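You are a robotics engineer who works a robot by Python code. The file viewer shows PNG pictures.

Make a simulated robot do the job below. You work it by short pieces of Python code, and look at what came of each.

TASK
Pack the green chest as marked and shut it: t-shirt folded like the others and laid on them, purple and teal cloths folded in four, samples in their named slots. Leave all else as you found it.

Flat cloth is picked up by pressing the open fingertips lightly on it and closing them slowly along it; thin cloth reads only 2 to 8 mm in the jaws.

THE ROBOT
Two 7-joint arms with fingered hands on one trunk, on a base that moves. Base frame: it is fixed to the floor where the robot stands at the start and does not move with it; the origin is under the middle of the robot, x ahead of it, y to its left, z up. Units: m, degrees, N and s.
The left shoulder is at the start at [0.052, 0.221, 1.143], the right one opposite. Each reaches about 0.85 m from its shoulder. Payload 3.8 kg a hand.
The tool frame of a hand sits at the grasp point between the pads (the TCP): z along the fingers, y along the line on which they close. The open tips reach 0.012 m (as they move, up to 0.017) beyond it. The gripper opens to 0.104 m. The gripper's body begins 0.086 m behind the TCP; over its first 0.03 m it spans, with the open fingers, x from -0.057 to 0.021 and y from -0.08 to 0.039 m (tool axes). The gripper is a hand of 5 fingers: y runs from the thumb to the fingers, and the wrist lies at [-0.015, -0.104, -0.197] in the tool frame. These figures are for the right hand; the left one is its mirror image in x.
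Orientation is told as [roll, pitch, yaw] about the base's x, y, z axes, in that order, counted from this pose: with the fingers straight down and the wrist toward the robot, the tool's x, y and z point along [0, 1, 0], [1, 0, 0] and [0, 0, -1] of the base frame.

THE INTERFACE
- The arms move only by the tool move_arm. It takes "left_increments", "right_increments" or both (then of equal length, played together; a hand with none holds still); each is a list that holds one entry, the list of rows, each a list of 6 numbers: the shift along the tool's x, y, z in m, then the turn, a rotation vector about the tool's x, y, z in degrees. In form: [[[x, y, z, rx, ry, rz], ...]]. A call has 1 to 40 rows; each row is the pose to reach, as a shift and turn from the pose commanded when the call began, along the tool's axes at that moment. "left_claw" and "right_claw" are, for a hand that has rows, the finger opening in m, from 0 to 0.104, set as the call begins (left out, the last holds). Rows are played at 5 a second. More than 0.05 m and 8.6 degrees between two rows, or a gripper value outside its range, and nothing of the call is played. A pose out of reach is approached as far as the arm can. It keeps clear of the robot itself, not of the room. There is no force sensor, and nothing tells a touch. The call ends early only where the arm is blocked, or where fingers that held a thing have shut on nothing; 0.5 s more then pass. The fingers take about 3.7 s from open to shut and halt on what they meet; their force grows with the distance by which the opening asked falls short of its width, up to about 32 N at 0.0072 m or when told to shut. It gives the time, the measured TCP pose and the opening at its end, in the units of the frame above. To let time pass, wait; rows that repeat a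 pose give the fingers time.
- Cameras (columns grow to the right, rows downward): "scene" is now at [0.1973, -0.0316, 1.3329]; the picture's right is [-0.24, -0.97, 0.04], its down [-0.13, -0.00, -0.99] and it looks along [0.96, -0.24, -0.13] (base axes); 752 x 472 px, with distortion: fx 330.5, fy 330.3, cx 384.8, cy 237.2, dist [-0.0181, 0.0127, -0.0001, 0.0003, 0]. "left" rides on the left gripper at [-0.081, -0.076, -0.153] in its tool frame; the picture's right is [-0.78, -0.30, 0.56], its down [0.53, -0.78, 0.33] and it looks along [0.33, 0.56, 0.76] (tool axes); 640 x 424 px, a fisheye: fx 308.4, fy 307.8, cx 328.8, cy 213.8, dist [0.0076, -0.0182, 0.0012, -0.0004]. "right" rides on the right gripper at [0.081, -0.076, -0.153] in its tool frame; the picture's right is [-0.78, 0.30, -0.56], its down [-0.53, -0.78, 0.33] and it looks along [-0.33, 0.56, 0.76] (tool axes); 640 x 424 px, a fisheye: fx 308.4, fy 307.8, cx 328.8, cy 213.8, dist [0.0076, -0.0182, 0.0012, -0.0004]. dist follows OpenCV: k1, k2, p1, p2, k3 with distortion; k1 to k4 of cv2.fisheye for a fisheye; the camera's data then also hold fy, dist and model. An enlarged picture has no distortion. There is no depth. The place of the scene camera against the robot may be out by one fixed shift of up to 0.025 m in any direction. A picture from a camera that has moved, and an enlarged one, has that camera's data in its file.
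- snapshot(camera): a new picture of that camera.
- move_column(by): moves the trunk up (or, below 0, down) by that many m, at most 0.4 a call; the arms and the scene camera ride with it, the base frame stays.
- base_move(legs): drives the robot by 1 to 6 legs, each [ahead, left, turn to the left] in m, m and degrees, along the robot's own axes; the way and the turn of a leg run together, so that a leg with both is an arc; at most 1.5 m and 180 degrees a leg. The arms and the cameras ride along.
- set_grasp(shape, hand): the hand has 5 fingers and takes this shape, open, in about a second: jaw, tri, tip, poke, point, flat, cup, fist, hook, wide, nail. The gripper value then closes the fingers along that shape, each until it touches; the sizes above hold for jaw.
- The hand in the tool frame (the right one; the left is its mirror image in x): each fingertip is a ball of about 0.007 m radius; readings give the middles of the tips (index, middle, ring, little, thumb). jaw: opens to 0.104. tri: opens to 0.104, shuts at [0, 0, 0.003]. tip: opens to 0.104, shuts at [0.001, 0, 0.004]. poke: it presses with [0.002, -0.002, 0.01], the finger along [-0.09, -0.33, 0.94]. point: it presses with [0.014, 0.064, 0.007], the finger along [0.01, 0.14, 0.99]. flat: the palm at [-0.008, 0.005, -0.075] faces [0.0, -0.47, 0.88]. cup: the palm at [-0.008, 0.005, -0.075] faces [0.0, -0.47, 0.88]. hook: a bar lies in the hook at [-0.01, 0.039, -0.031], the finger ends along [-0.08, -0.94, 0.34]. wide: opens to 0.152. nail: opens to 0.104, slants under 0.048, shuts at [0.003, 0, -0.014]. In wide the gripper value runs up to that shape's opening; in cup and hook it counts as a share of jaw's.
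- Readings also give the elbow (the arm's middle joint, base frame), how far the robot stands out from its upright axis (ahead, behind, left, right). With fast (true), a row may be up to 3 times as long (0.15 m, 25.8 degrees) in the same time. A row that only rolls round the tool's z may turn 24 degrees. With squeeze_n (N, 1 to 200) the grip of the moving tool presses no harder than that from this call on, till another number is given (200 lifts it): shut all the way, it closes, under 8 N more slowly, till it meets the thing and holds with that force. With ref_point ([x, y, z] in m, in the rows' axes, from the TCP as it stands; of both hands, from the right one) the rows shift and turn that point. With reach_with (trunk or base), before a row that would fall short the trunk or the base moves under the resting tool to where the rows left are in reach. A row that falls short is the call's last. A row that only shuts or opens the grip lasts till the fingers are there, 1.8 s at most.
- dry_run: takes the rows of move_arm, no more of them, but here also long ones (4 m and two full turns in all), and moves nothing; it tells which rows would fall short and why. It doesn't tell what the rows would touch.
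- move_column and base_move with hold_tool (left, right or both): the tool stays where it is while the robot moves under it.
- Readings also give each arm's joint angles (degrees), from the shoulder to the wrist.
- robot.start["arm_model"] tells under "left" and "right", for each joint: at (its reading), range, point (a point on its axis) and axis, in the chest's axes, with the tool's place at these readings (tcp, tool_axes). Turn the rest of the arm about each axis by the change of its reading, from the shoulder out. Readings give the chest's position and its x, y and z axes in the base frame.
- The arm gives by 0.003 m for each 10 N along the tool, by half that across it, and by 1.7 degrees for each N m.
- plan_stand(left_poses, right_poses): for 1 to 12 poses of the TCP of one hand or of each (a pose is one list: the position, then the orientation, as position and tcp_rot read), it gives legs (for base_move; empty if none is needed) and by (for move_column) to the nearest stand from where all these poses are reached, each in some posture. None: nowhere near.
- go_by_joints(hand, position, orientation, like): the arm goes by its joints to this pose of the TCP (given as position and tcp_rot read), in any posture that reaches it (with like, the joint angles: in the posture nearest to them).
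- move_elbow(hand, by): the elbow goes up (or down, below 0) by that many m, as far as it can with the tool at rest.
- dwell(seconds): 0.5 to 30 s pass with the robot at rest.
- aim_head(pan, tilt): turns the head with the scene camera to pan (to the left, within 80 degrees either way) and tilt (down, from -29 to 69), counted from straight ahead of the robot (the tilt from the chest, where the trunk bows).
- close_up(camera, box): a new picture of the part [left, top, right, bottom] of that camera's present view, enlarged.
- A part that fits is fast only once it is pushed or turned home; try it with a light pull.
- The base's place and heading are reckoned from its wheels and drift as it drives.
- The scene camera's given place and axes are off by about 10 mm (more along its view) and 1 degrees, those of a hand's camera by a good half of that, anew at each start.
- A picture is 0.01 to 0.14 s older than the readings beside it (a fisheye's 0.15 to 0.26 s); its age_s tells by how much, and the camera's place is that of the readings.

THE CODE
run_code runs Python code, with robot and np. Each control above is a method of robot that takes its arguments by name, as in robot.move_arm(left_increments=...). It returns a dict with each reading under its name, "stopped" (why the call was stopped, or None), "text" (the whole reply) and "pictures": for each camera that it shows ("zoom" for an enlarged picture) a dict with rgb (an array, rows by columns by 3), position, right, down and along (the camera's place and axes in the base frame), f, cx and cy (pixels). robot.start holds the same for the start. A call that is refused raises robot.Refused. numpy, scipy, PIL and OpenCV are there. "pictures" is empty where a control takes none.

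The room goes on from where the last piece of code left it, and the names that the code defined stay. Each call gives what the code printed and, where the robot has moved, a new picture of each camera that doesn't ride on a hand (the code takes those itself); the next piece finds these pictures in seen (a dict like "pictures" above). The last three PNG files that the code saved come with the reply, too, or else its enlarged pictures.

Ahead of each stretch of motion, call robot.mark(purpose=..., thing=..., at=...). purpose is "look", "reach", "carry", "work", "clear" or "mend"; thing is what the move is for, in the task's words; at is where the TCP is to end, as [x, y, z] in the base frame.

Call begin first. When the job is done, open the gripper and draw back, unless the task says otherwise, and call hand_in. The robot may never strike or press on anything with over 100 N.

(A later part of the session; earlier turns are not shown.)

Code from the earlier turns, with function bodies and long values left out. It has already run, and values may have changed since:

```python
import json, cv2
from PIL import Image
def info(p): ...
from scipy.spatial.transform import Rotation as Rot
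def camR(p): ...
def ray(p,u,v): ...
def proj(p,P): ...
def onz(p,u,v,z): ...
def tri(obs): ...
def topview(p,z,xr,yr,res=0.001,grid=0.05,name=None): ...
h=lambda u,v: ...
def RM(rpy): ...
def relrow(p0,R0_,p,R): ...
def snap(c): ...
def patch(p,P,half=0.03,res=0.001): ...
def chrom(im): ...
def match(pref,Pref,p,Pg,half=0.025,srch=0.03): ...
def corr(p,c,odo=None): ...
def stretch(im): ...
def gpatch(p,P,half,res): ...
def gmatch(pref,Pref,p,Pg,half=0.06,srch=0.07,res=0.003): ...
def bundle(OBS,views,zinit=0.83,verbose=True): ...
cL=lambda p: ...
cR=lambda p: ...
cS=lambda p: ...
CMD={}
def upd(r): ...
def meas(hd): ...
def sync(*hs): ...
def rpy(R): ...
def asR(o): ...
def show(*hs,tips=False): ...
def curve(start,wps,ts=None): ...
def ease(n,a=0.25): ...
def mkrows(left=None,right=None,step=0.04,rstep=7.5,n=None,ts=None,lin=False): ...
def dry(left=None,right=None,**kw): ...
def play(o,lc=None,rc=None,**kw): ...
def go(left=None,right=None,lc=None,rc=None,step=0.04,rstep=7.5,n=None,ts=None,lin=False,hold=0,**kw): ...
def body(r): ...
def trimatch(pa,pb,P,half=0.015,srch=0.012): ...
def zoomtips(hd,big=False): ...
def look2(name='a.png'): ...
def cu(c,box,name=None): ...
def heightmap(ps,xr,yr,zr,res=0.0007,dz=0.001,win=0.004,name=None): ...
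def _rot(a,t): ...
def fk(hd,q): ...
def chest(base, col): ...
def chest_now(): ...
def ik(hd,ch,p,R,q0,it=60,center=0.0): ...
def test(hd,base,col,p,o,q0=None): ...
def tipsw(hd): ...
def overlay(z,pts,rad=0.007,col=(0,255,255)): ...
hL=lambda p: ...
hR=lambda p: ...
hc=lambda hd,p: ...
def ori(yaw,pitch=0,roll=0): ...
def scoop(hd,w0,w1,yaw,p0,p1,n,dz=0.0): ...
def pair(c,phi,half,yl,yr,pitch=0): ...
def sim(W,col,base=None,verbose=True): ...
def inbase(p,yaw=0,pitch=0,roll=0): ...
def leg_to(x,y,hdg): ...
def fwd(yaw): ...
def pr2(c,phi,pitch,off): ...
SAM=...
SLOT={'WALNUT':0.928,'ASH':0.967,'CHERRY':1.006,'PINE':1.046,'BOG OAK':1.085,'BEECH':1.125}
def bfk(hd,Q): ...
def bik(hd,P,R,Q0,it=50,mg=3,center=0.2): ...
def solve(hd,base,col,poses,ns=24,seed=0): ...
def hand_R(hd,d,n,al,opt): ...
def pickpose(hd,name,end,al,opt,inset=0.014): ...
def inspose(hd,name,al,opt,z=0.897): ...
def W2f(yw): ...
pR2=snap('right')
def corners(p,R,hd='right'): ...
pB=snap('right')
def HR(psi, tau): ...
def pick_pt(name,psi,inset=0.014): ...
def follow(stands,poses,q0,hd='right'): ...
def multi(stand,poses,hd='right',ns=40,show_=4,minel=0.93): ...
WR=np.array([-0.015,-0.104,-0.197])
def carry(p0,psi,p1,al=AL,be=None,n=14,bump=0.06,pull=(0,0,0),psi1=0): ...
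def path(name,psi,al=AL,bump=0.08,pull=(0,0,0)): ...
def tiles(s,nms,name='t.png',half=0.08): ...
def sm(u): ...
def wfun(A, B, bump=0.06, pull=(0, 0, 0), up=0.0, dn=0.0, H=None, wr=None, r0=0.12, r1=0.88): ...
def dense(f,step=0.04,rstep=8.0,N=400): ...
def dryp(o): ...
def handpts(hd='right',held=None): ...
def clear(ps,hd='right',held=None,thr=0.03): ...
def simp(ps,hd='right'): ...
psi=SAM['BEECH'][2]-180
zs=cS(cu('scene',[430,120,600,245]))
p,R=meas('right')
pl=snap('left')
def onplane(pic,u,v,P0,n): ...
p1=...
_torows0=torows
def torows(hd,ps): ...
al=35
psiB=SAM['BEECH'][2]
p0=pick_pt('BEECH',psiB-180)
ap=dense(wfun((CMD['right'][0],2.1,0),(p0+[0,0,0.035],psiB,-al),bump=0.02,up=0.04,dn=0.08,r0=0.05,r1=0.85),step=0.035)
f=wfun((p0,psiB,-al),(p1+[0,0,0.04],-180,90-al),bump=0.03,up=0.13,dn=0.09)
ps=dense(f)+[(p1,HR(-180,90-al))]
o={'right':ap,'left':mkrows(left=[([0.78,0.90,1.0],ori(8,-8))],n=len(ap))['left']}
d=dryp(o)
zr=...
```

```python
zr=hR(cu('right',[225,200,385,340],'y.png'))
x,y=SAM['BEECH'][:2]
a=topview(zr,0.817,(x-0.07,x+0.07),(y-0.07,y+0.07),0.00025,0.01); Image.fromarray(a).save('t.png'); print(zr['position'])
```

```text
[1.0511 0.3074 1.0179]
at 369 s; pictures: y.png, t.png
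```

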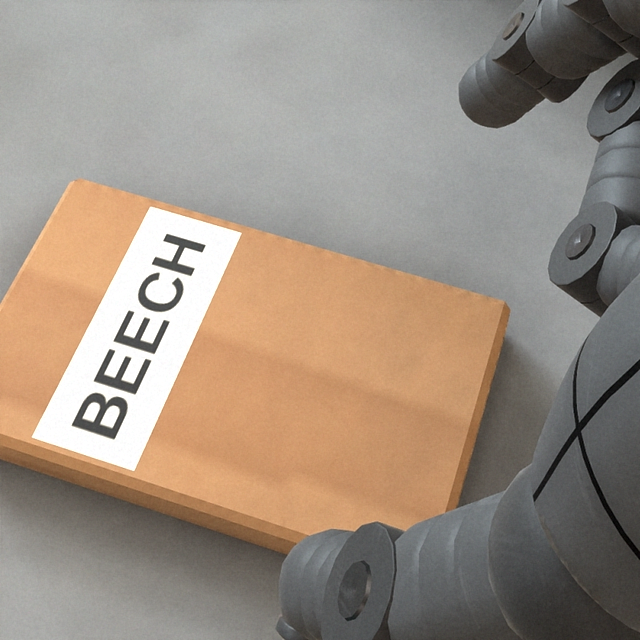

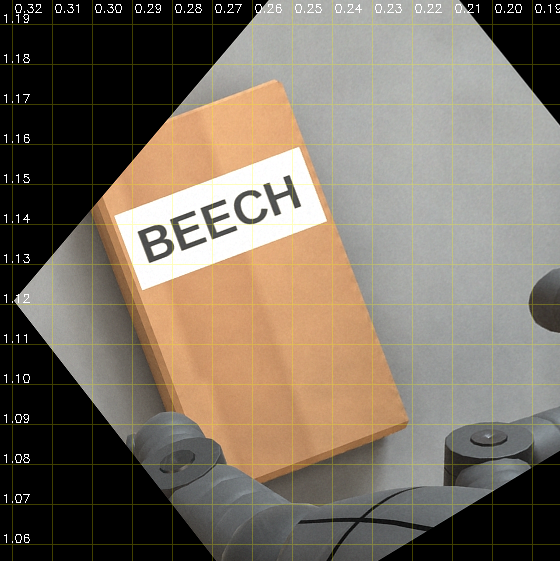

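```python
from scipy.optimize import least_squares
from scipy.ndimage import map_coordinates, gaussian_filter
LW,LH,LO,SL,SW,STK=0.0502,0.020,0.019,0.095,0.055,0.014
# sample frame: x toward the label end, z out of the label face, origin in the middle of the body
def Fz(a): return Rot.from_euler('z',a,degrees=True).as_matrix()
def labelpts(n=14):
    P=[];N=[]
    for s_ in(1,-1):
        for t in np.linspace(-0.44,0.44,2*n): P.append([LO+s_*LH/2,t*LW,STK/2]); N.append([s_,0,0])
        for t in np.linspace(-0.38,0.38,n): P.append([LO+t*LH,s_*LW/2,STK/2]); N.append([0,s_,0])
    return np.array(P),np.array(N,float)
def edgefit(pic,posef,x0,P,N,rng=(14,6,3),ch=2,sign=-1,prior=None,minstep=6):
    g=gaussian_filter(pic['rgb'][...,ch].astype(float) if ch is not None else pic['rgb'].astype(float).mean(-1),0.9); x=np.array(x0,float)
    for rg in rng:
        c,R=posef(x); W=P@R.T+c; uv=proj(pic,W); T=np.cross(N,np.array([0,0,1.])); T=T@R.T
        t=proj(pic,W+1e-3*T)-uv; nn=np.c_[t[:,1],-t[:,0]]; nn/=np.linalg.norm(nn,axis=1)[:,None]+1e-12
        nn*=np.sign(((proj(pic,W+1e-3*N@R.T)-uv)*nn).sum(1))[:,None]
        ss=np.arange(-rg,rg+0.01,0.25); S_=uv[:,None]+ss[None,:,None]*nn[:,None]
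        v=map_coordinates(g,[S_[...,1],S_[...,0]],order=1,cval=np.nan); d=sign*np.gradient(v,axis=1)*4; d=np.nan_to_num(d,nan=-99)
        d=gaussian_filter(d,(0,1.5)); k=d.argmax(1); ok=(d.max(1)>minstep/2)&(k>1)&(k<len(ss)-2); tgt=uv+ss[k][:,None]*nn
        def res(x):
            c,R=posef(x); r_=((proj(pic,P[ok]@R.T+c)-tgt[ok])*nn[ok]).sum(1)
            return r_ if prior is None else np.r_[r_,prior(x)]
        s_=least_squares(res,x,loss='cauchy',f_scale=0.6,x_scale='jac'); x=s_.x
    r_=res(x)[:ok.sum()]
    return x,int((np.abs(r_)<1).sum()),float(np.median(np.abs(r_)))
def labelinit(pic,c,R,half=0.045):
    res=0.0004; n=int(2*half/res); gx,gy=np.meshgrid(np.arange(n)*res-half,np.arange(n)*res-half,indexing='ij')
    W=np.stack([gx+LO,gy,np.full_like(gx,STK/2)],-1)@R.T+c; uv=proj(pic,W).astype(np.float32)
    im=cv2.remap(np.ascontiguousarray(pic['rgb']),uv[...,0],uv[...,1],cv2.INTER_LINEAR).astype(np.float32)[...,2]; best=(-9,)
    for a in range(-10,11,2):
        for sc in(0.94,1,1.06):
            m=int(0.034/res); tx,ty=np.meshgrid(np.arange(-m,m+1)*res,np.arange(-m,m+1)*res,indexing='ij'); ca,sa=np.cos(np.radians(a)),np.sin(np.radians(a)); u=(tx*ca+ty*sa)/sc; v=(-tx*sa+ty*ca)/sc
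            ins=lambda e:((np.abs(u)<LH/2+e)&(np.abs(v)<LW/2+e)).astype(np.float32)
            A=ins(0)-ins(-0.002); Bm=ins(0.002)-ins(0); K=A/A.sum()-Bm/Bm.sum(); r_=cv2.filter2D(im,-1,K); i,j=np.unravel_index(r_.argmax(),r_.shape)
            if r_[i,j]>best[0]: best=(r_[i,j],gx[i,j],gy[i,j],a,sc)
    _,dx,dy,a,sc=best; L_=c+R@[dx+LO,dy,STK/2]; o=np.array(pic['position']); L_=o+(L_-o)/sc; R2=R@Fz(a)
    return L_-R2@[LO,0,STK/2],R2
def drawbox(pic,c,R,im=None,col=(0,255,255)):
    im=np.ascontiguousarray(pic['rgb']).copy() if im is None else im
    for z in(STK/2,-STK/2):
        Q=np.array([[sx*SL/2,sy*SW/2,z] for sx,sy in((1,1),(1,-1),(-1,-1),(-1,1))])@R.T+c; cv2.polylines(im,[np.int32(np.round(proj(pic,Q)*8))],True,col if z>0 else (255,0,255),1,cv2.LINE_AA,3)
    Q=np.array([[LO+sx*LH/2,sy*LW/2,STK/2] for sx,sy in((1,1),(1,-1),(-1,-1),(-1,1))])@R.T+c; cv2.polylines(im,[np.int32(np.round(proj(pic,Q)*8))],True,(255,0,0),1,cv2.LINE_AA,3)
    return im
def zoomon(cam,P,half,cal):
    s_=snap(cam); uv=proj(cal(s_),np.array(P)); w,h=(752,472) if cam=='scene' else (640,424); hx=half*(752/472 if cam=='scene' else 1)
    u=min(max(uv[0],hx),w-hx); v=min(max(uv[1],half),h-half)
    return cal(cu(cam,[int(u-hx),int(v-half),int(u+hx),int(v+half)]))
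def flatfit(name,cam='right',cal=None,half=100,out='y.png'):
    cal=cal or (hR if cam=='right' else hL); x,y,a=SAM[name]; c=np.array([x,y,0.809]); z=zoomon(cam,c,half,cal)
    c,R=labelinit(z,c,Fz(a)); a=np.degrees(np.arctan2(R[1,0],R[0,0]))
    X,n,e=edgefit(z,lambda x:(x[:3],Fz(x[3])),[*c,a],*labelpts())
    print(name,np.round(X,4),'inliers',n,'of 84, med px',round(e,2)); Image.fromarray(drawbox(z,X[:3],Fz(X[3]))).save(out); return X
X=flatfit('BEECH')
```

```text
BEECH [ 1.1252  0.2607  0.8069 20.5256] inliers 84 of 84, med px 0.25
at 369 s; pictures: y.png
```

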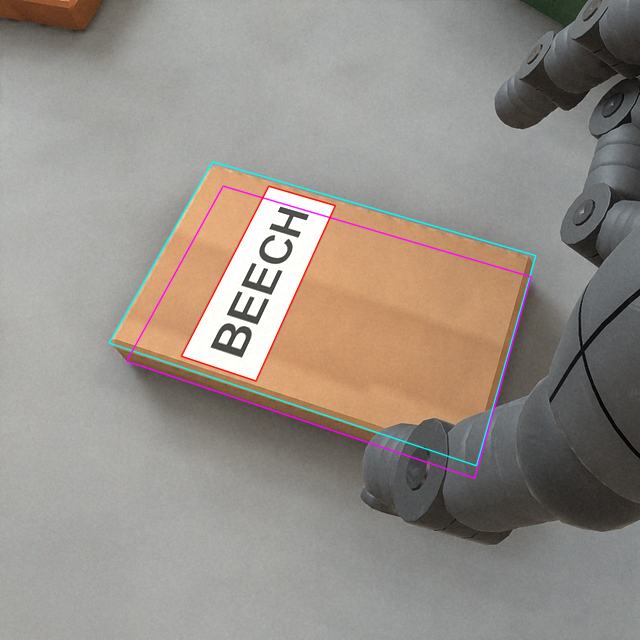

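```python
def grip_pose(X,psi,tau,inset=0.014,up=0.0013,H=None):
    R=(H or HR)(psi,tau); t=np.array(X[:3])-fwd(X[3])*(SL/2-inset)+[0,0,up]
    return t-0.0036*R[:,2],R
g=grip_pose(X,X[3],-35); print(np.round(g[0],4))
robot.mark(purpose='reach',thing='BEECH sample',at=g[0].tolist())
go(right=[(g[0]+[0,0,0.014],g[1]),g],n=5,ts=[0.65,1]); show('right',tips=True)
a=hR(cu('right',[200,180,420,400])); a=overlay(a,tipsw('right')[[0,4]])
go(right=[g],rc=0.0,n=1,squeeze_n=18); show('right',tips=True)
b=hR(cu('right',[200,180,420,400])); b=overlay(b,tipsw('right')[[0,4]]); Image.fromarray(np.hstack([a,b])).save('a.png')
```

```text
[1.0919 0.2482 0.8112]
right [1.0911 0.2472 0.8143] [ 35.1   0.1 -69.4] w 0.0775 err mm [-0.8 -1.   3.1] J [108.4, 27.8, -121.9, 90.2, -135.1, 72.6, -17.8] elb [0.763, 0.067, 1.12]
   tips [[0.0, 0.0459, 0.0044], [-0.0099, -0.0039, -0.046], [-0.0246, -0.0068, -0.0548], [-0.036, -0.0078, -0.0613], [0.0015, -0.0479, 0.0026]]
right [1.0912 0.2476 0.8147] [ 35.1   0.1 -69.4] w 0.0476 err mm [-0.7 -0.6  3.5] J [108.5, 27.8, -121.9, 90.2, -135.2, 72.7, -17.8] elb [0.763, 0.067, 1.12]
   tips [[0.0009, 0.0296, 0.0045], [-0.009, -0.004, -0.0534], [-0.0245, -0.0076, -0.0607], [-0.0364, -0.0069, -0.0666], [0.0021, -0.0345, 0.004]]
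at 373 s; pictures: scene, a.png
```

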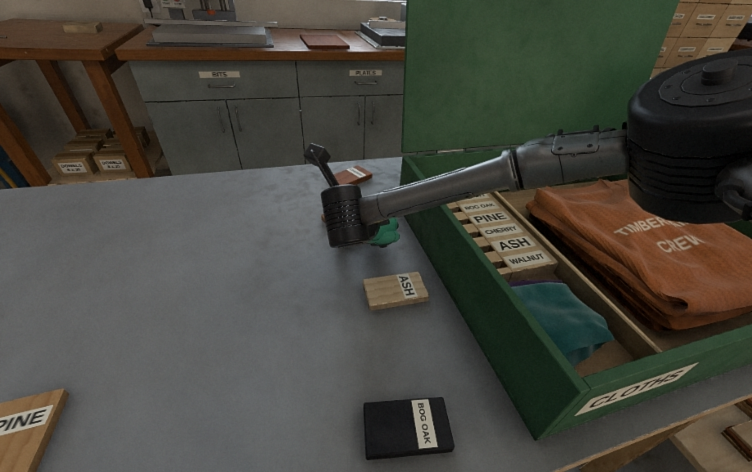

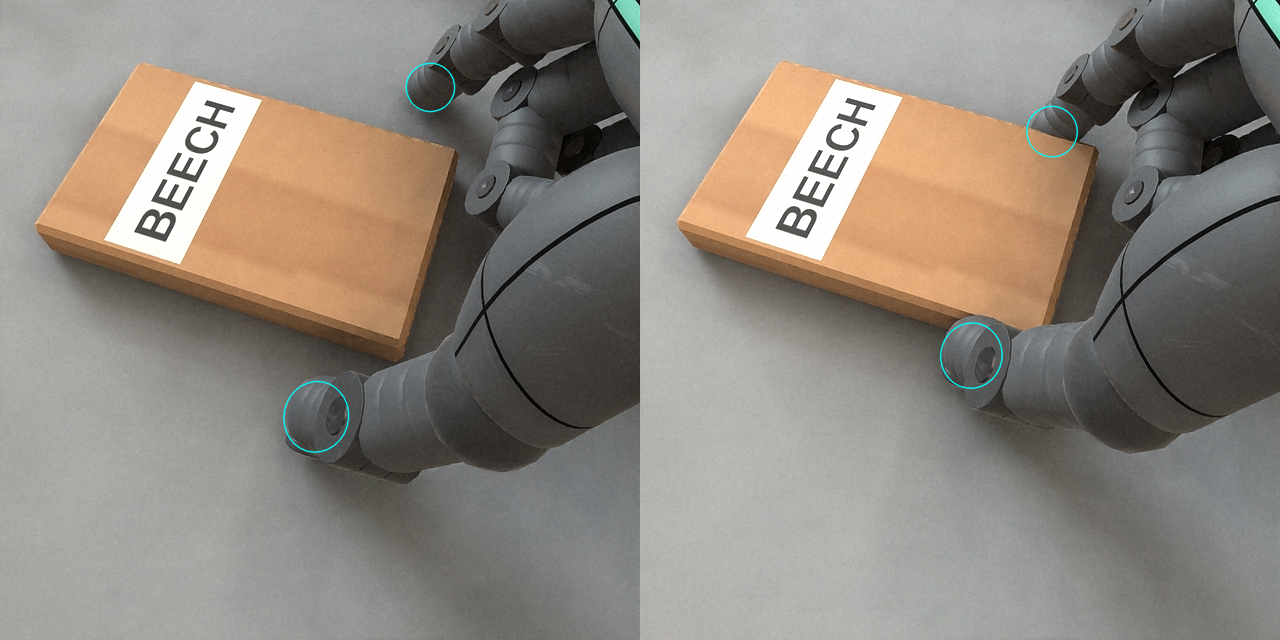

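```python
SAM['BEECH']=(X[0],X[1],X[3]); X0=X.copy()
X1=flatfit('BEECH',half=110)
zz=hR(snap('right')); print(zz['position'], np.round(tipsw('right')[[0,4]],4))
t=tipsw('right')[[0,4]]; print('tips in sample frame',np.round((t-X1[:3])@Fz(X1[3]),4))
z2=hR(cu('right',[300,200,380,340],'z.png'))
```

```text
BEECH [ 1.125   0.261   0.8092 20.5206] inliers 84 of 84, med px 0.26
[1.0471 0.3141 0.9856] [[1.1047 0.2211 0.8115]
 [1.0828 0.2813 0.8127]]
tips in sample frame [[-0.033  -0.0302  0.0023]
 [-0.0324  0.0339  0.0035]]
at 373 s; pictures: y.png, z.png
```

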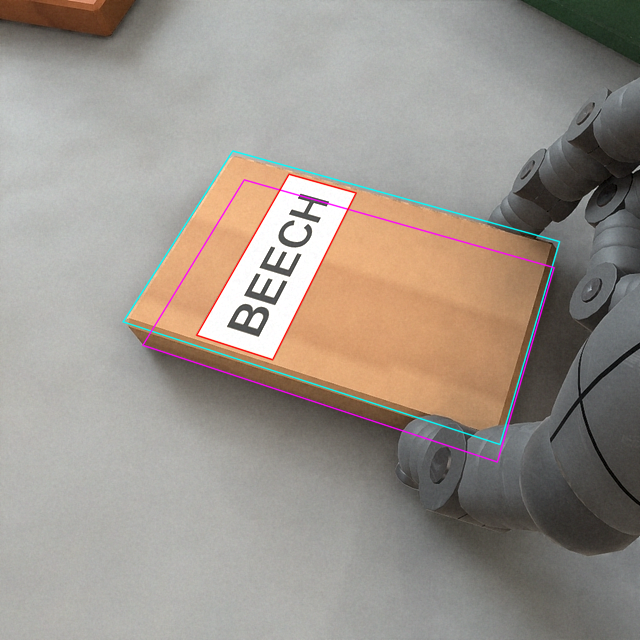

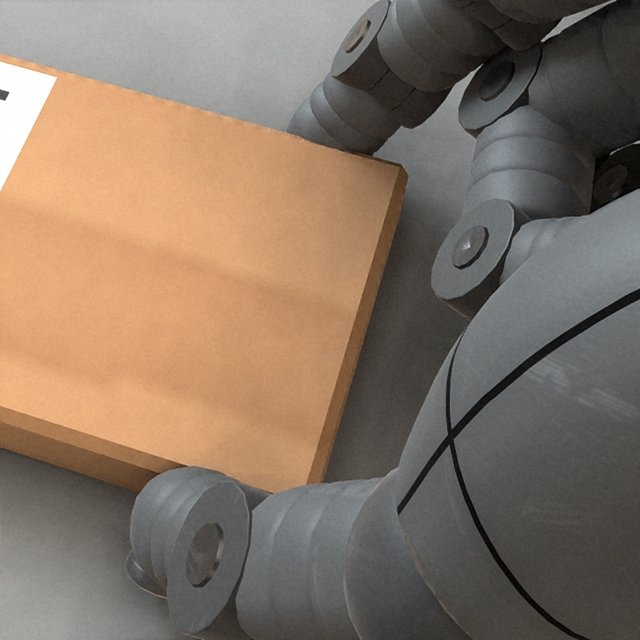

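```python
pg,Rg=meas('right'); HOLD=(Rg.T@(X1[:3]-pg),Rg.T@Fz(X1[3]))
def holdfit(hd='right',half=110,out='y.png',init=True):
    global HOLD
    cal=hR if hd=='right' else hL; p,R=meas(hd); c0=p+R@HOLD[0]; R0=R@HOLD[1]; z=zoomon(hd,c0,half,cal)
    piv=tipsw(hd)[[0,4]].mean(0); P,N=labelpts(); best=None
    for dr in ([0,-5,5,-10,10,-17,17,-25,25,-35,35] if init else [0]):
        Q=Rot.from_rotvec(R0[:,1]*np.radians(dr)).as_matrix(); c1=piv+Q@(c0-piv); R1=Q@R0
        pf=lambda x:(c1+R1@x[:3]+(R1@(np.eye(3)-Rot.from_rotvec(x[3:]).as_matrix()))@[-0.033,0,0],R1@Rot.from_rotvec(x[3:]).as_matrix())
        try: x,n,e=edgefit(z,pf,np.zeros(6),P,N,rng=(16,8,3),prior=lambda x:np.r_[x[:3]/0.003,x[3]/0.05,x[4]/0.3,x[5]/0.05]*0.6)
        except Exception as ex: continue
        if best is None or n>best[0]: best=(n,e,pf(x),dr)
        if n>78: break
    n,e,(c,Rs),dr=best; HOLD=(R.T@(c-p),R.T@Rs)
    print('inl',n,'px',round(e,2),'c_tool',np.round(HOLD[0],4),'axis_tool',np.round(HOLD[1][:,0],3),'angle to tool z',round(np.degrees(np.arctan2(HOLD[1][0,0],HOLD[1][2,0])),1),'width axis',np.round(HOLD[1][:,1],3))
    print('tips in sample frame',np.round((tipsw(hd)[[0,4]]-c)@Rs,4).tolist())
    Image.fromarray(drawbox(z,c,Rs)).save(out); return z,c,Rs
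robot.mark(purpose='carry',thing='BEECH sample',at=[1.127,0.063,0.897])
go(right=[(g[0]+[0,0,0.065],g[1])],step=0.02); show('right',tips=True)
_=holdfit()
```

```text
right [1.0912 0.2474 0.8765] [ 34.8   0.  -69.4] w 0.0462 err mm [-0.7 -0.8  0.3] J [116.0, 30.2, -120.0, 94.3, -129.2, 75.8, -22.7] elb [0.754, 0.056, 1.1521]
   tips [[0.0003, 0.0301, 0.003], [-0.0089, -0.003, -0.0584], [-0.0258, -0.0054, -0.0657], [-0.0374, -0.0057, -0.0707], [0.0009, -0.0327, 0.0032]]
inl 84 px 0.03 c_tool [ 0.0246 -0.001   0.0265] axis_tool [ 0.788 -0.029  0.615] angle to tool z 52.0 width axis [-0.02  -1.    -0.021]
tips in sample frame [[-0.0345, -0.0301, 0.0037], [-0.0321, 0.0326, 0.0036]]
at 374 s; pictures: scene, y.png
```

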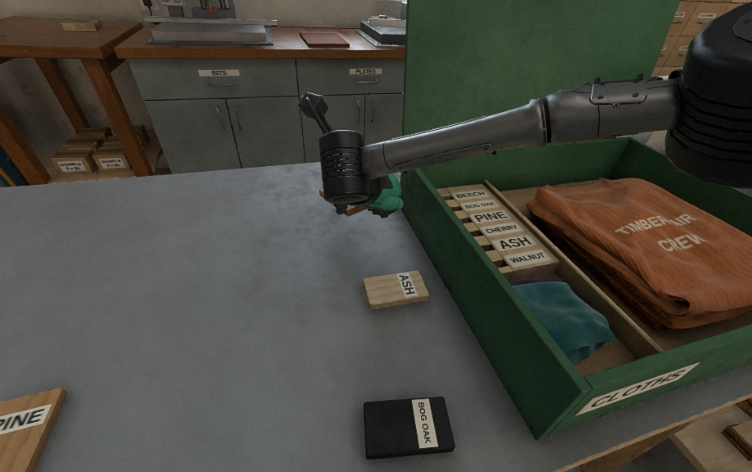

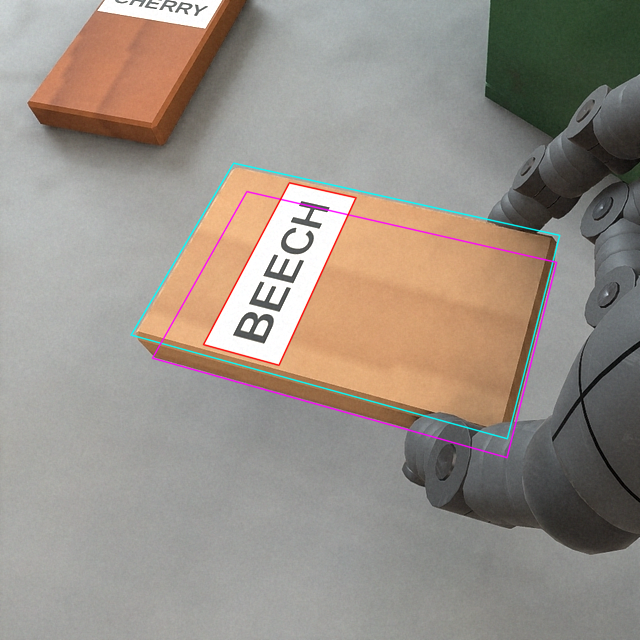

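```python
ORDER=['WALNUT','ASH','CHERRY','PINE','BOG OAK','BEECH']
def rackpts(m,slots=range(6),labels=range(6),n=6):
    pit,sw,sl,ly,lw,lh=m; P=[];N=[];S_=[]
    def rect(cx,cy,a,b,sg):
        for s_ in(1,-1):
            for t in np.linspace(-0.42,0.42,2*n): P.append([cx+s_*a/2,cy+t*b,0]); N.append([s_,0,0]); S_.append(sg)
            for t in np.linspace(-0.3,0.3,n//2+1): P.append([cx+t*a,cy+s_*b/2,0]); N.append([0,s_,0]); S_.append(sg)
    for i in slots: rect((i-2.5)*pit,0,sw,sl,1)
    for i in labels: rect((i-2.5)*pit,ly,lh,lw,-1)
    return np.array(P),np.array(N,float),np.array(S_,float)
def edges(pic,W,Nw,Tw,sg,rg,ch=2,minstep=3):
    g=gaussian_filter(pic['rgb'][...,ch].astype(float),0.7); uv=proj(pic,W)
    t=proj(pic,W+1e-3*Tw)-uv; nn=np.c_[t[:,1],-t[:,0]]; nn/=np.linalg.norm(nn,axis=1)[:,None]+1e-12
    nn*=np.sign(((proj(pic,W+1e-3*Nw)-uv)*nn).sum(1))[:,None]
    ss=np.arange(-rg,rg+0.01,0.125); S_=uv[:,None]+ss[None,:,None]*nn[:,None]
    v=map_coordinates(g,[S_[...,1],S_[...,0]],order=1,cval=np.nan); d=np.nan_to_num(sg[:,None]*np.gradient(v,axis=1)*8,nan=-99)
    d=gaussian_filter(d,(0,4)); k=d.argmax(1); ok=(d.max(1)>minstep)&(k>1)&(k<len(ss)-2)
    return uv+ss[k][:,None]*nn,nn,ok
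def rackdraw(pic,c,R,m,im=None):
    im=np.ascontiguousarray(pic['rgb']).copy() if im is None else im; pit,sw,sl,ly,lw,lh=m
    for i in range(6):
        for cy,a,b in((0,sw,sl),(ly,lh,lw)):
            Q=np.array([[(i-2.5)*pit+sx*a/2,cy+sy*b/2,0] for sx,sy in((1,1),(1,-1),(-1,-1),(-1,1))])@R.T+c; uv=proj(pic,Q)
            if (np.abs(uv)<5000).all(): cv2.polylines(im,[np.int32(np.round(uv*8))],True,(0,255,0),1,cv2.LINE_AA,3)
    return im
out={}
for nm,pic,c0 in(('pB',hR(pB),[1.022,0.062,0.841]),('pR2',hR(pR2),[1.023,0.064,0.841])):
    a=topview(pic,0.841,(0.89,1.17),(-0.07,0.14),0.0004,0.02); out[nm]=a
Image.fromarray(np.hstack(list(out.values()))).save('t.png'); print(pB['position'],pR2['position'])
```

```text
[0.9081 0.0998 1.1027] [0.6966 0.1387 1.2144]
at 374 s; pictures: t.png
```

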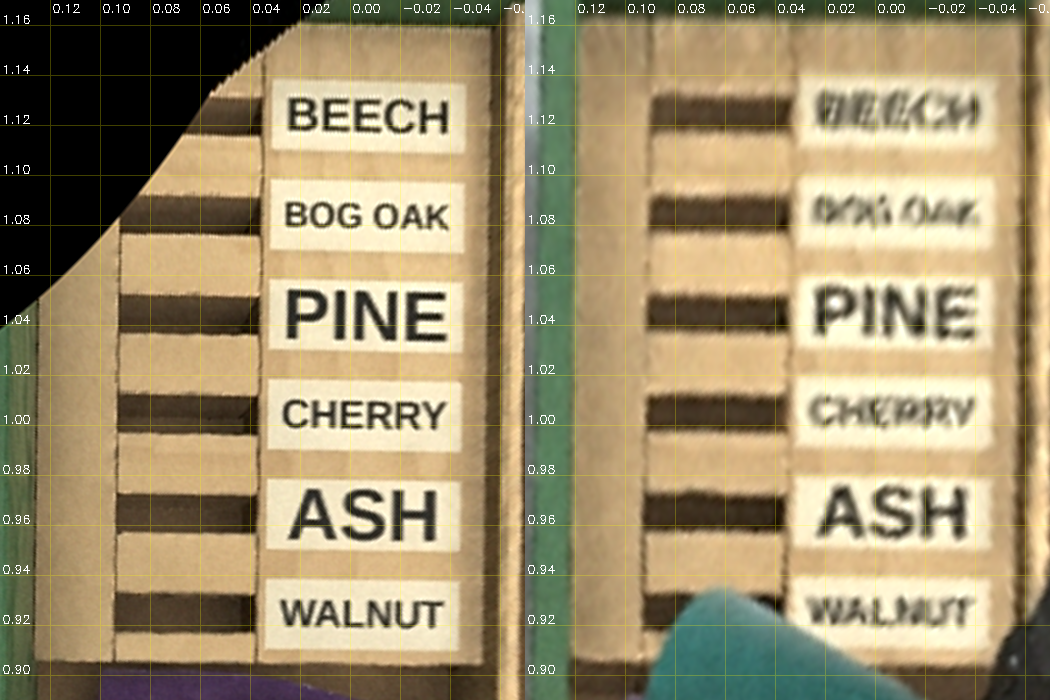

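```python
def rackfit(pic,x0,m,free_m=False,slots=range(6),labels=range(6),rng=(4,2,1.5),mask=None,full=False,ch=2):
    x=np.r_[x0,0,0] if len(x0)==4 else np.array(x0,float); m=np.array(m,float)
    pf=lambda x:(x[:3],Fz(x[3])@Rot.from_euler('xy',x[4:6],degrees=True).as_matrix())
    for rg in rng:
        P,N,sg=rackpts(m,slots,labels); c,R=pf(x); W=P@R.T+c
        tgt,nn,ok=edges(pic,W,N@R.T,np.cross(N,[0,0,1.])@R.T,sg,rg,ch=ch)
        if mask is not None: ok&=mask(W)
        def res(v):
            c,R=pf(v[:6]); P_=rackpts(np.r_[m[0],v[6:]],slots,labels)[0] if free_m else P
            return np.r_[((proj(pic,P_[ok]@R.T+c)-tgt[ok])*nn[ok]).sum(1),v[4:6]*(0.5 if full else 30)]
        v=least_squares(res,np.r_[x,m[1:]] if free_m else x,loss='cauchy',f_scale=0.3*rng[-1]/1.5,x_scale='jac').x; x=v[:6]
        if free_m: m=np.r_[m[0],v[6:]]
    r_=res(v)[:-2]; return x,m,int((np.abs(r_)<rng[-1]/2).sum()),len(P),round(float(np.median(np.abs(r_))),2)
x,RM_,n,N_,e=rackfit(hR(pB),[1.024,0.0645,0.841,-0.8],[0.04,0.0155,0.0565,-0.0705,0.077,0.028],free_m=True,slots=range(5),full=True); print(np.round(x,4),np.round(RM_,4),n,N_,e)
x2=rackfit(hR(pR2),[1.025,0.064,0.841,-0.8],RM_,slots=range(1,6),full=True); print(np.round(x2[0],4),x2[2:])
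RACK=np.array([1.0245,0.065,0.841,-0.8])
def slotpose(name,h,rack=None):  # sample upright, its lower end h above the rack top
    rack=RACK if rack is None else rack; Rz=Fz(rack[3]); c=np.array(rack[:3])+Rz@[(ORDER.index(name)-2.5)*0.04,0,h+SL/2]
    return c,Rz@np.array([[0,0,-1.],[0,-1,0],[-1,0,0]]).T
def toolfor(c,Rs): R=Rs@HOLD[1].T; return c-R@HOLD[0],R
def psitau(R,near,hd='right'):
    i=R[:,0]*(1 if hd=='right' else -1); ps_=np.degrees(np.arctan2(i[1],i[0])); ps_+=360*np.round((near-ps_)/360); return ps_,-np.degrees(np.arcsin(i[2]))
def blend_end(f,Rend,pend):
    p1,R1=f(1.0); dv=Rot.from_matrix(R1.T@Rend).as_rotvec(); dp=pend-p1
    def g_(t): p,R=f(t); k=sm(t); return p+dp*k,R@Rot.from_rotvec(dv*k).as_matrix()
    return g_
def blend_start(f,R0,p0):
    p1,R1=f(0.0); dv=Rot.from_matrix(R1.T@R0).as_rotvec(); dp=p0-p1
    def g_(t): p,R=f(t); k=1-sm(t); return p+dp*k,R@Rot.from_rotvec(dv*k).as_matrix()
    return g_
def swing(hd,near0,end,near1,**kw):
    H=HR if hd=='right' else HL; wr=WR*([1,1,1] if hd=='right' else [-1,1,1]); p0,R0=CMD[hd]
    f=wfun((p0,*psitau(R0,near0,hd)),(end[0],*psitau(end[1],near1,hd)),H=H,wr=wr,**kw)
    return blend_start(blend_end(f,end[1],end[0]),R0,p0)
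def heldpts(): return [HOLD[0]+HOLD[1]@[sx*SL/2,sy*SW/2,sz*STK/2] for sx in(1,-1) for sy in(1,-1) for sz in(1,-1)]
T=toolfor(*slotpose('BEECH',0.02)); print(np.round(T[0],4),psitau(T[1],-180))
ps=dense(swing('right',20,T,-180,bump=0.02,up=0.07,dn=0.09,r0=0.05,r1=0.85),step=0.035); print(len(ps),clear(ps,held=heldpts())); simp(ps); print(dryp({'right':ps}))
for p,R in ps[::3]: print(np.round(p,3),np.round(p+R@WR,3),np.round(p+R@(HOLD[0]+HOLD[1][:,0]*SL/2),3))
```

```text
[ 1.0251  0.0646  0.8395 -0.692  -0.3489 -0.1666] [ 0.04    0.0158  0.0573 -0.071   0.0777  0.0281] 345 352 0.13
[ 1.027   0.0628  0.8387 -0.8808 -1.0603 -0.1781] (316, 352, 0.24)
[1.1188 0.0636 0.9442] (np.float64(-182.66052716121806), np.float64(52.00001780314325))
34 {'lwall': (0.0, 19, 13), 'rack': (0.02, 33, 10)}
emax 0 at 17 qend [90, 66, -78, 76, -49, 43, 62] elbow min z 1.08 end [ 0.64 -0.07  1.08]
(34, ['every row is in reach'])
[1.092 0.248 0.888] [0.938 0.302 1.041] [1.169 0.279 0.878]
[1.071 0.205 0.944] [0.94  0.286 1.105] [1.151 0.222 0.928]
[1.009 0.132 0.941] [0.943 0.251 1.118] [1.086 0.12  0.912]
[0.939 0.096 0.942] [0.947 0.217 1.13 ] [1.002 0.06  0.901]
[0.881 0.097 0.946] [0.951 0.181 1.141] [0.921 0.045 0.894]
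[0.85  0.122 0.953] [0.956 0.145 1.149] [0.866 0.068 0.892]
[0.856 0.157 0.964] [0.96  0.109 1.155] [0.852 0.112 0.894]
[0.898 0.182 0.977] [0.964 0.072 1.16 ] [0.883 0.151 0.9  ]
[0.967 0.179 0.993] [0.967 0.034 1.162] [0.952 0.165 0.912]
[1.047 0.14  1.011] [ 0.97  -0.004  1.163] [1.04  0.138 0.928]
[1.117 0.067 1.013] [ 0.971 -0.041  1.144] [1.122 0.067 0.929]
[1.119 0.064 0.944] [ 0.972 -0.043  1.074] [1.124 0.064 0.861]
at 374 s; pictures: scene
```

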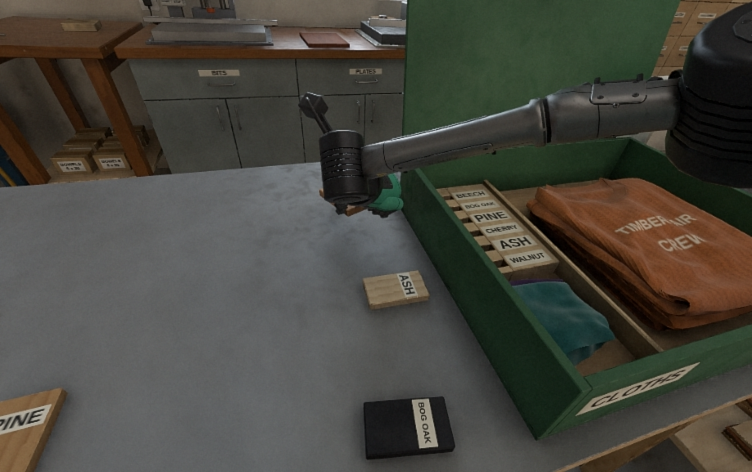

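```python
ps=dense(swing('right',20,T,-180,bump=0.08,up=0.06,dn=0.09,r0=0.05,r1=0.85),step=0.035); cl=clear(ps,held=heldpts()); print(len(ps),cl); simp(ps); d=dryp({'right':ps}); print(d)
if 'every row' in d[1][0] and min(v[0] for v in cl.values())>0.012:
    robot.mark(purpose='carry',thing='BEECH sample',at=T[0].tolist())
    play({'right':ps}); show('right',tips=True)
    z,c,Rs=holdfit(half=120)
    zs=zoomon('scene',[1.10,0.05,0.87],55,cS); Image.fromarray(drawbox(zs,c,Rs,rackdraw(zs,RACK[:3],Fz(RACK[3]),RM_))).save('z.png')
    Image.fromarray(drawbox(z,c,Rs,rackdraw(z,RACK[:3],Fz(RACK[3]),RM_))).save('y.png')
```

```text
34 {'lwall': (0.006, 6, 11), 'rack': (0.02, 33, 10)}
emax 1 at 15 qend [91, 66, -79, 76, -48, 43, 62] elbow min z 1.08 end [ 0.64 -0.07  1.08]
(34, ['every row is in reach'])
at 374 s; pictures: scene
```

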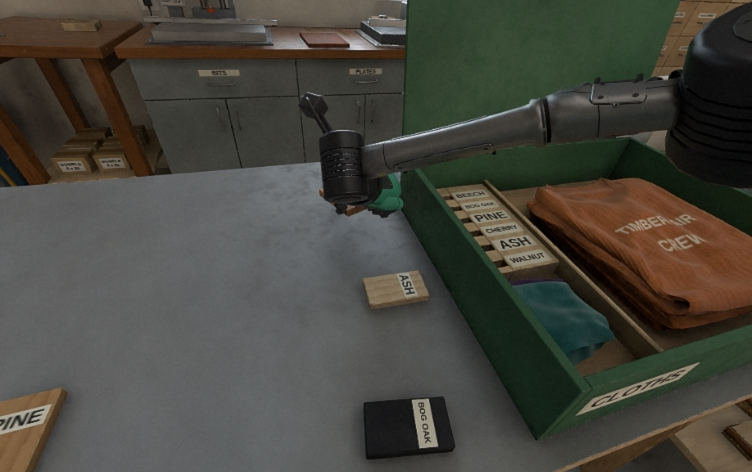

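```python
ps=dense(swing('right',20,T,-180,bump=0.06,up=0.10,dn=0.095,r0=0.05,r1=0.85),step=0.038); cl=clear(ps,held=heldpts()); print(len(ps),cl); simp(ps); d=dryp({'right':ps}); print(d)
if 'every row' in d[1][0] and min(v[0] for v in cl.values())>0.012:
    robot.mark(purpose='carry',thing='BEECH sample',at=T[0].tolist())
    play({'right':ps}); show('right',tips=True)
    z,c,Rs=holdfit(half=120)
    zs=zoomon('scene',[1.10,0.05,0.87],55,cS); Image.fromarray(drawbox(zs,c,Rs,rackdraw(zs,RACK[:3],Fz(RACK[3]),RM_))).save('z.png')
    Image.fromarray(drawbox(z,c,Rs,rackdraw(z,RACK[:3],Fz(RACK[3]),RM_))).save('y.png')
```

```text
34 {'lwall': (0.023, 29, 13), 'rack': (0.02, 33, 10)}
emax 3 at 15 qend [91, 66, -80, 76, -48, 43, 62] elbow min z 1.08 end [ 0.64 -0.07  1.08]
(34, ['every row is in reach'])
right [1.1182 0.0634 0.9445] [-52.2  -1.7  89.4] w 0.0462 err mm [-0.6 -0.2  0.3] J [117.8, 63.1, -118.2, 75.2, -22.6, 36.4, 47.9] elb [0.647, -0.069, 1.1311]
   tips [[0.0003, 0.0301, 0.003], [-0.0089, -0.003, -0.0584], [-0.0253, -0.0037, -0.0659], [-0.0374, -0.0057, -0.0707], [0.0025, -0.0324, 0.0029]]
inl 84 px 0.01 c_tool [0.0274 0.0011 0.025 ] axis_tool [ 0.824 -0.009  0.566] angle to tool z 55.5 width axis [ 0.006 -1.    -0.024]
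tips in sample frame [[-0.035, -0.0286, 0.0035], [-0.0327, 0.0339, 0.0033]]
at 382 s; pictures: scene, z.png, y.png
```

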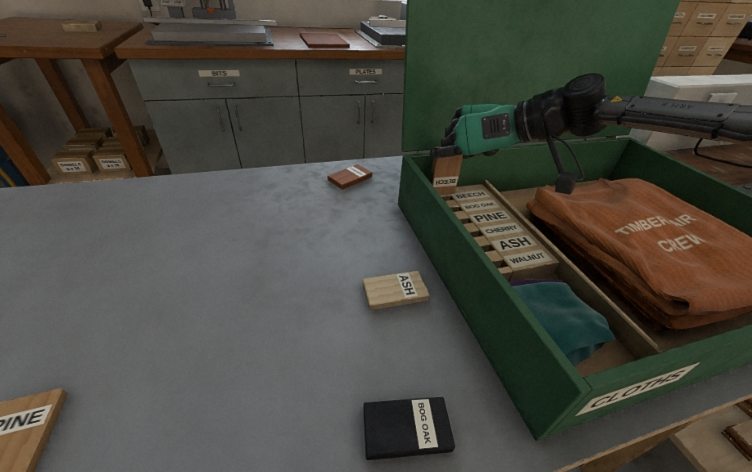

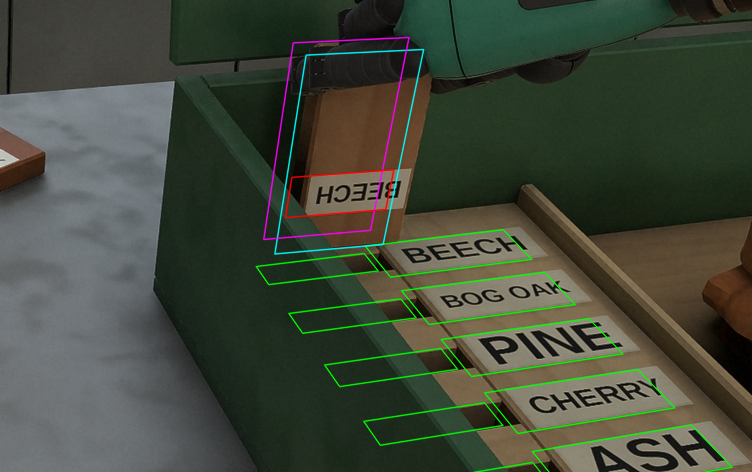

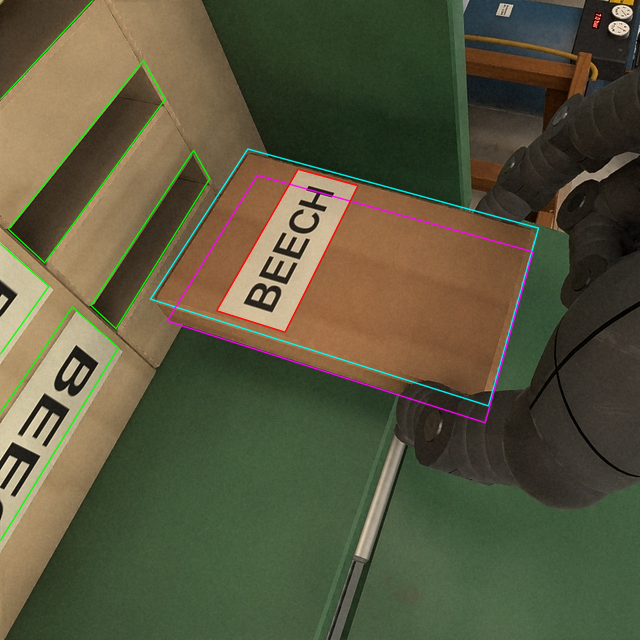

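```python
def visible_mask(pic,c,Rs,mg=0.003):
    o=np.array(pic['position'])
    def mk(W):
        a=(o-c)@Rs; b=(W-c)@Rs; h=np.array([SL,SW,STK])/2+mg; t1=(-h-a)/(b-a); t2=(h-a)/(b-a)
        tn=np.minimum(t1,t2).max(1); tf=np.maximum(t1,t2).min(1); return ~((tn<tf)&(tn<1)&(tf>0))
    return mk
zw=hR(cu('right',[60,110,340,390])); 
xr,_,n,N_,e=rackfit(zw,RACK,RM_,rng=(12,6,3,2),mask=visible_mask(zw,c,Rs),full=True); print('rack, hand',np.round(xr,4),n,N_,e)
Rr_=lambda x:Fz(x[3])@Rot.from_euler('xy',x[4:6],degrees=True).as_matrix()
Image.fromarray(drawbox(zw,c,Rs,rackdraw(zw,xr[:3],Rr_(xr),RM_))).save('y.png')
zs=zoomon('scene',[1.04,0.0,0.86],70,cS)
xs,_,n,N_,e=rackfit(zs,RACK+[0,-0.010,0,0],RM_,slots=[],rng=(8,5,3,2),full=True); print('rack, scene',np.round(xs,4),n,N_,e)
xl,n,e=edgefit(zs,lambda x:(x,Rs),c+[0,-0.011,0],*labelpts(),rng=(8,4,2)); print('sample, scene',np.round(xl,4),n,e,' hand',np.round(c,4))
Image.fromarray(drawbox(zs,xl,Rs,rackdraw(zs,xs[:3],Rr_(xs),RM_))).save('z.png')
lab=lambda c:c+Rs@[LO,0,STK/2]
A=np.zeros((3,3));b=np.zeros(3);rs=[]
for pic,x_,c_ in((zw,xr,c),(zs,xs,xl)):
    o=(np.array(pic['position'])-x_[:3])@Rr_(x_); q=(lab(c_)-x_[:3])@Rr_(x_); d=(q-o)/np.linalg.norm(q-o); M=np.eye(3)-np.outer(d,d); A+=M; b+=M@o; rs.append((o,d,q)); print('label in rack frame',np.round(q,4))
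Pq=np.linalg.solve(A,b); print('triangulated',np.round(Pq,4),[round(float(np.linalg.norm(np.cross(Pq-o,d))),4) for o,d,q in rs],'scale',[round(float((Pq-o)@d/np.linalg.norm(q-o)),4) for o,d,q in rs])
```

```text
rack, hand [ 1.026   0.0656  0.8396 -1.4063 -1.3922 -0.5718] 147 384 0.48
rack, scene [ 1.0233  0.0568  0.8427 -0.9241 -0.105   0.1177] 191 192 0.01
sample, scene [1.1206 0.0566 0.9077] 84 0.24893562093396954  hand [1.1212 0.0656 0.9076]
label in rack frame [0.0876 0.0016 0.0487]
label in rack frame [0.0891 0.0018 0.0466]
triangulated [0.0885 0.0022 0.0476] [0.0006, 0.0006] scale [1.0072, 0.9982]
at 382 s; pictures: y.png, z.png
```

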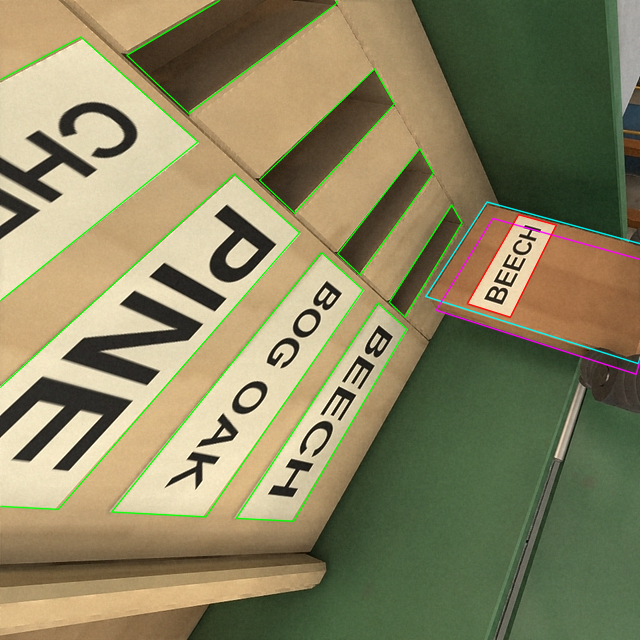

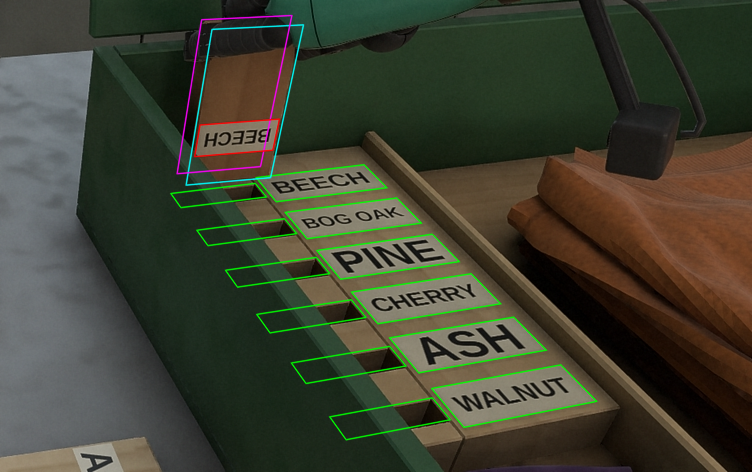

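```python
RT=np.array([[0,0,-1.],[0,-1,0],[-1,0,0]]).T; YAW=-0.85
def relpose(name,xr,c,Rs,dx=0):
    Rk=Rr_(xr); cr=(c-xr[:3])@Rk-[(ORDER.index(name)-2.5)*0.04,0,0]+[dx,0,0]; Rr=Rk.T@Rs
    print(name,'lower end in slot frame mm',np.round((cr+Rr[:,0]*SL/2)*1000,1),'turn deg',np.round(Rot.from_matrix(Rr@RT.T).as_rotvec(degrees=True),1)); return cr,Rr
def target(hd,c,cr,Rr,h,off=(0,0)):
    p,R=CMD[hd]; pm,_=meas(hd); F=Fz(YAW); Q=F@RT@Rr.T@F.T; cn=c+F@(np.array([off[0],off[1],h+SL/2])-cr)
    return cn+Q@(pm-c)+(p-pm),Q@R
cr,Rr=relpose('BEECH',xr,c,Rs,dx=0.0007)
T=target('right',c,cr,Rr,0.003); print(np.round(T[0],4))
robot.mark(purpose='carry',thing='BEECH sample',at=T[0].tolist())
go(right=[T],n=4); show('right')
def both(name,hd='right',box=(60,110,340,390),x0=None,slots=range(6),labels=range(6),extra=()):
    cal=hR if hd=='right' else hL
    z,c,Rs=holdfit(hd,half=110); zw=cal(cu(hd,list(box)))
    mk0=visible_mask(zw,c,Rs); mks=[visible_mask(zw,*e_) for e_ in extra]; mk=lambda W:np.all([mk0(W)]+[m_(W) for m_ in mks],0)
    xr,_,n,N_,e=rackfit(zw,RACK if x0 is None else x0,RM_,rng=(14,8,4,2),mask=mk,full=True,slots=slots,labels=labels); print('rack',np.round(xr,4),n,N_,e)
    Image.fromarray(np.hstack([drawbox(zw,c,Rs,rackdraw(zw,xr[:3],Rr_(xr),RM_)),z['rgb']])).save('y.png')
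    return (c,*relpose(name,xr,c,Rs)),xr
(c,cr,Rr),xr=both('BEECH',x0=xr)
_=zoomon('right',c+[0,0,-0.045],45,hR); Image.fromarray(_['rgb']).save('z.png')
```

```text
BEECH lower end in slot frame mm [-6.7  2.8 19.8] turn deg [ 2.5  3.9 -0.4]
[1.1197 0.0645 0.9274]
right [1.119  0.0636 0.9276] [-56.1   0.7  89.7] w 0.0462 err mm [-0.7 -0.9  0.2] J [114.1, 64.5, -116.1, 77.7, -22.1, 31.8, 41.5] elb [0.6431, -0.072, 1.1201]
inl 84 px 0.01 c_tool [0.0276 0.0013 0.025 ] axis_tool [ 0.826 -0.007  0.563] angle to tool z 55.7 width axis [ 0.007 -1.    -0.022]
tips in sample frame [[-0.0351, -0.0285, 0.0034], [-0.0329, 0.034, 0.0034]]
rack [ 1.0262  0.0648  0.8391 -1.3715 -1.297  -0.6074] 123 384 0.49
BEECH lower end in slot frame mm [-1.5  1.   3.2] turn deg [ 0.2  0.2 -0.2]
at 384 s; pictures: scene, y.png, z.png
```

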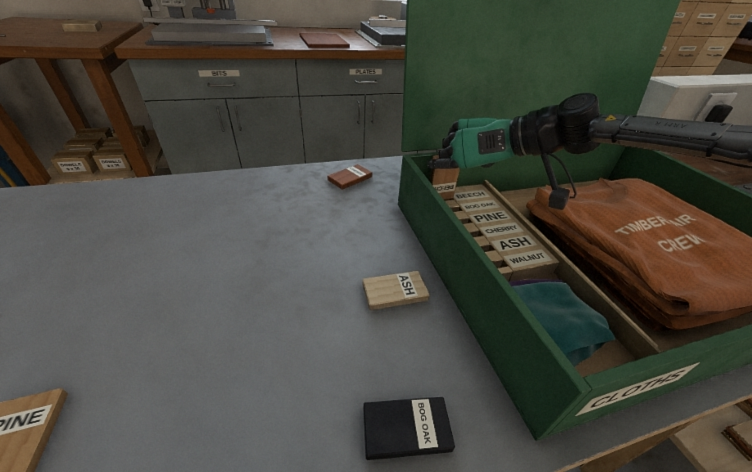

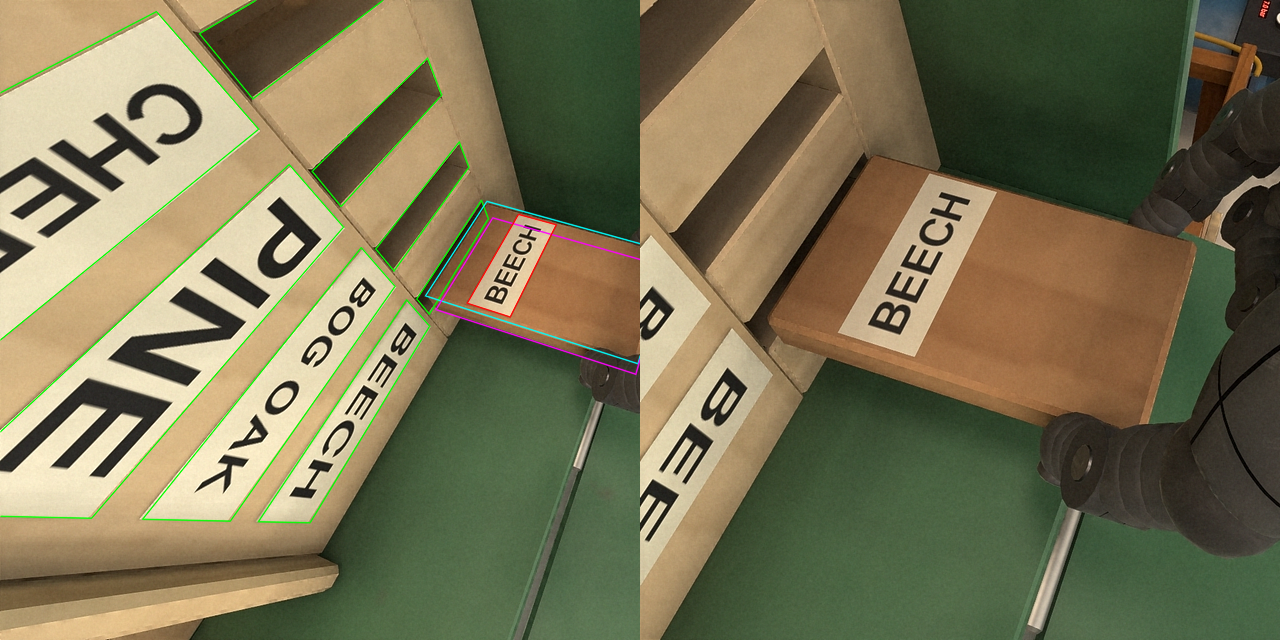

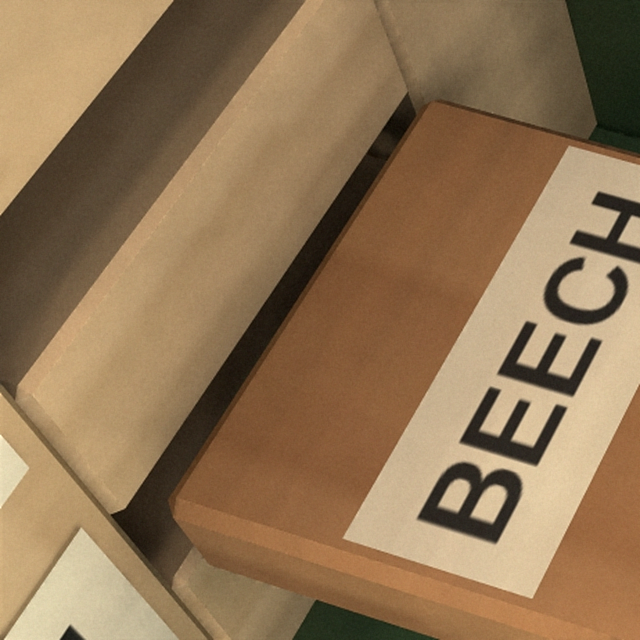

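```python
cr2=cr+[0.0005,0,0]
T0=target('right',c,cr2,Rr,0.001); T1=target('right',c,cr2,Rr,-0.008); T2=target('right',c,cr2,Rr,-0.023)
robot.mark(purpose='carry',thing='BEECH sample',at=T2[0].tolist())
go(right=[T0,T1],n=3,lin=True); show('right')
lag=meas('right')[0][2]-CMD['right'][0][2]
if lag<0.002:
    go(right=[T2],n=3); show('right')
(c,cr,Rr),xr=both('BEECH',x0=xr)
```

```text
right [1.1198 0.064  0.9171] [-55.9   1.1  90.2] w 0.0462 err mm [-0.7  0.1  0.9] J [112.3, 64.0, -115.4, 76.7, -21.4, 32.0, 39.8] elb [0.6461, -0.071, 1.117]
right [1.1196 0.0635 0.9005] [-55.9   1.2  90.2] w 0.0462 err mm [-0.9 -0.4 -0.7] J [109.4, 63.7, -114.1, 76.1, -19.9, 31.3, 37.1] elb [0.648, -0.07, 1.1101]
inl 67 px 0.26 c_tool [0.0255 0.0045 0.0292] axis_tool [0.636 0.083 0.767] angle to tool z 39.7 width axis [-0.033 -0.99   0.135]
tips in sample frame [[-0.034, -0.0281, -0.0059], [-0.0379, 0.0337, 0.0028]]
rack [ 1.0254  0.0642  0.8373 -1.1972 -0.7754 -1.0272] 111 384 0.45
BEECH lower end in slot frame mm [ 16.7   8.8 -21.9] turn deg [  3.7 -15.4   8.4]
at 385 s; pictures: scene, y.png
```

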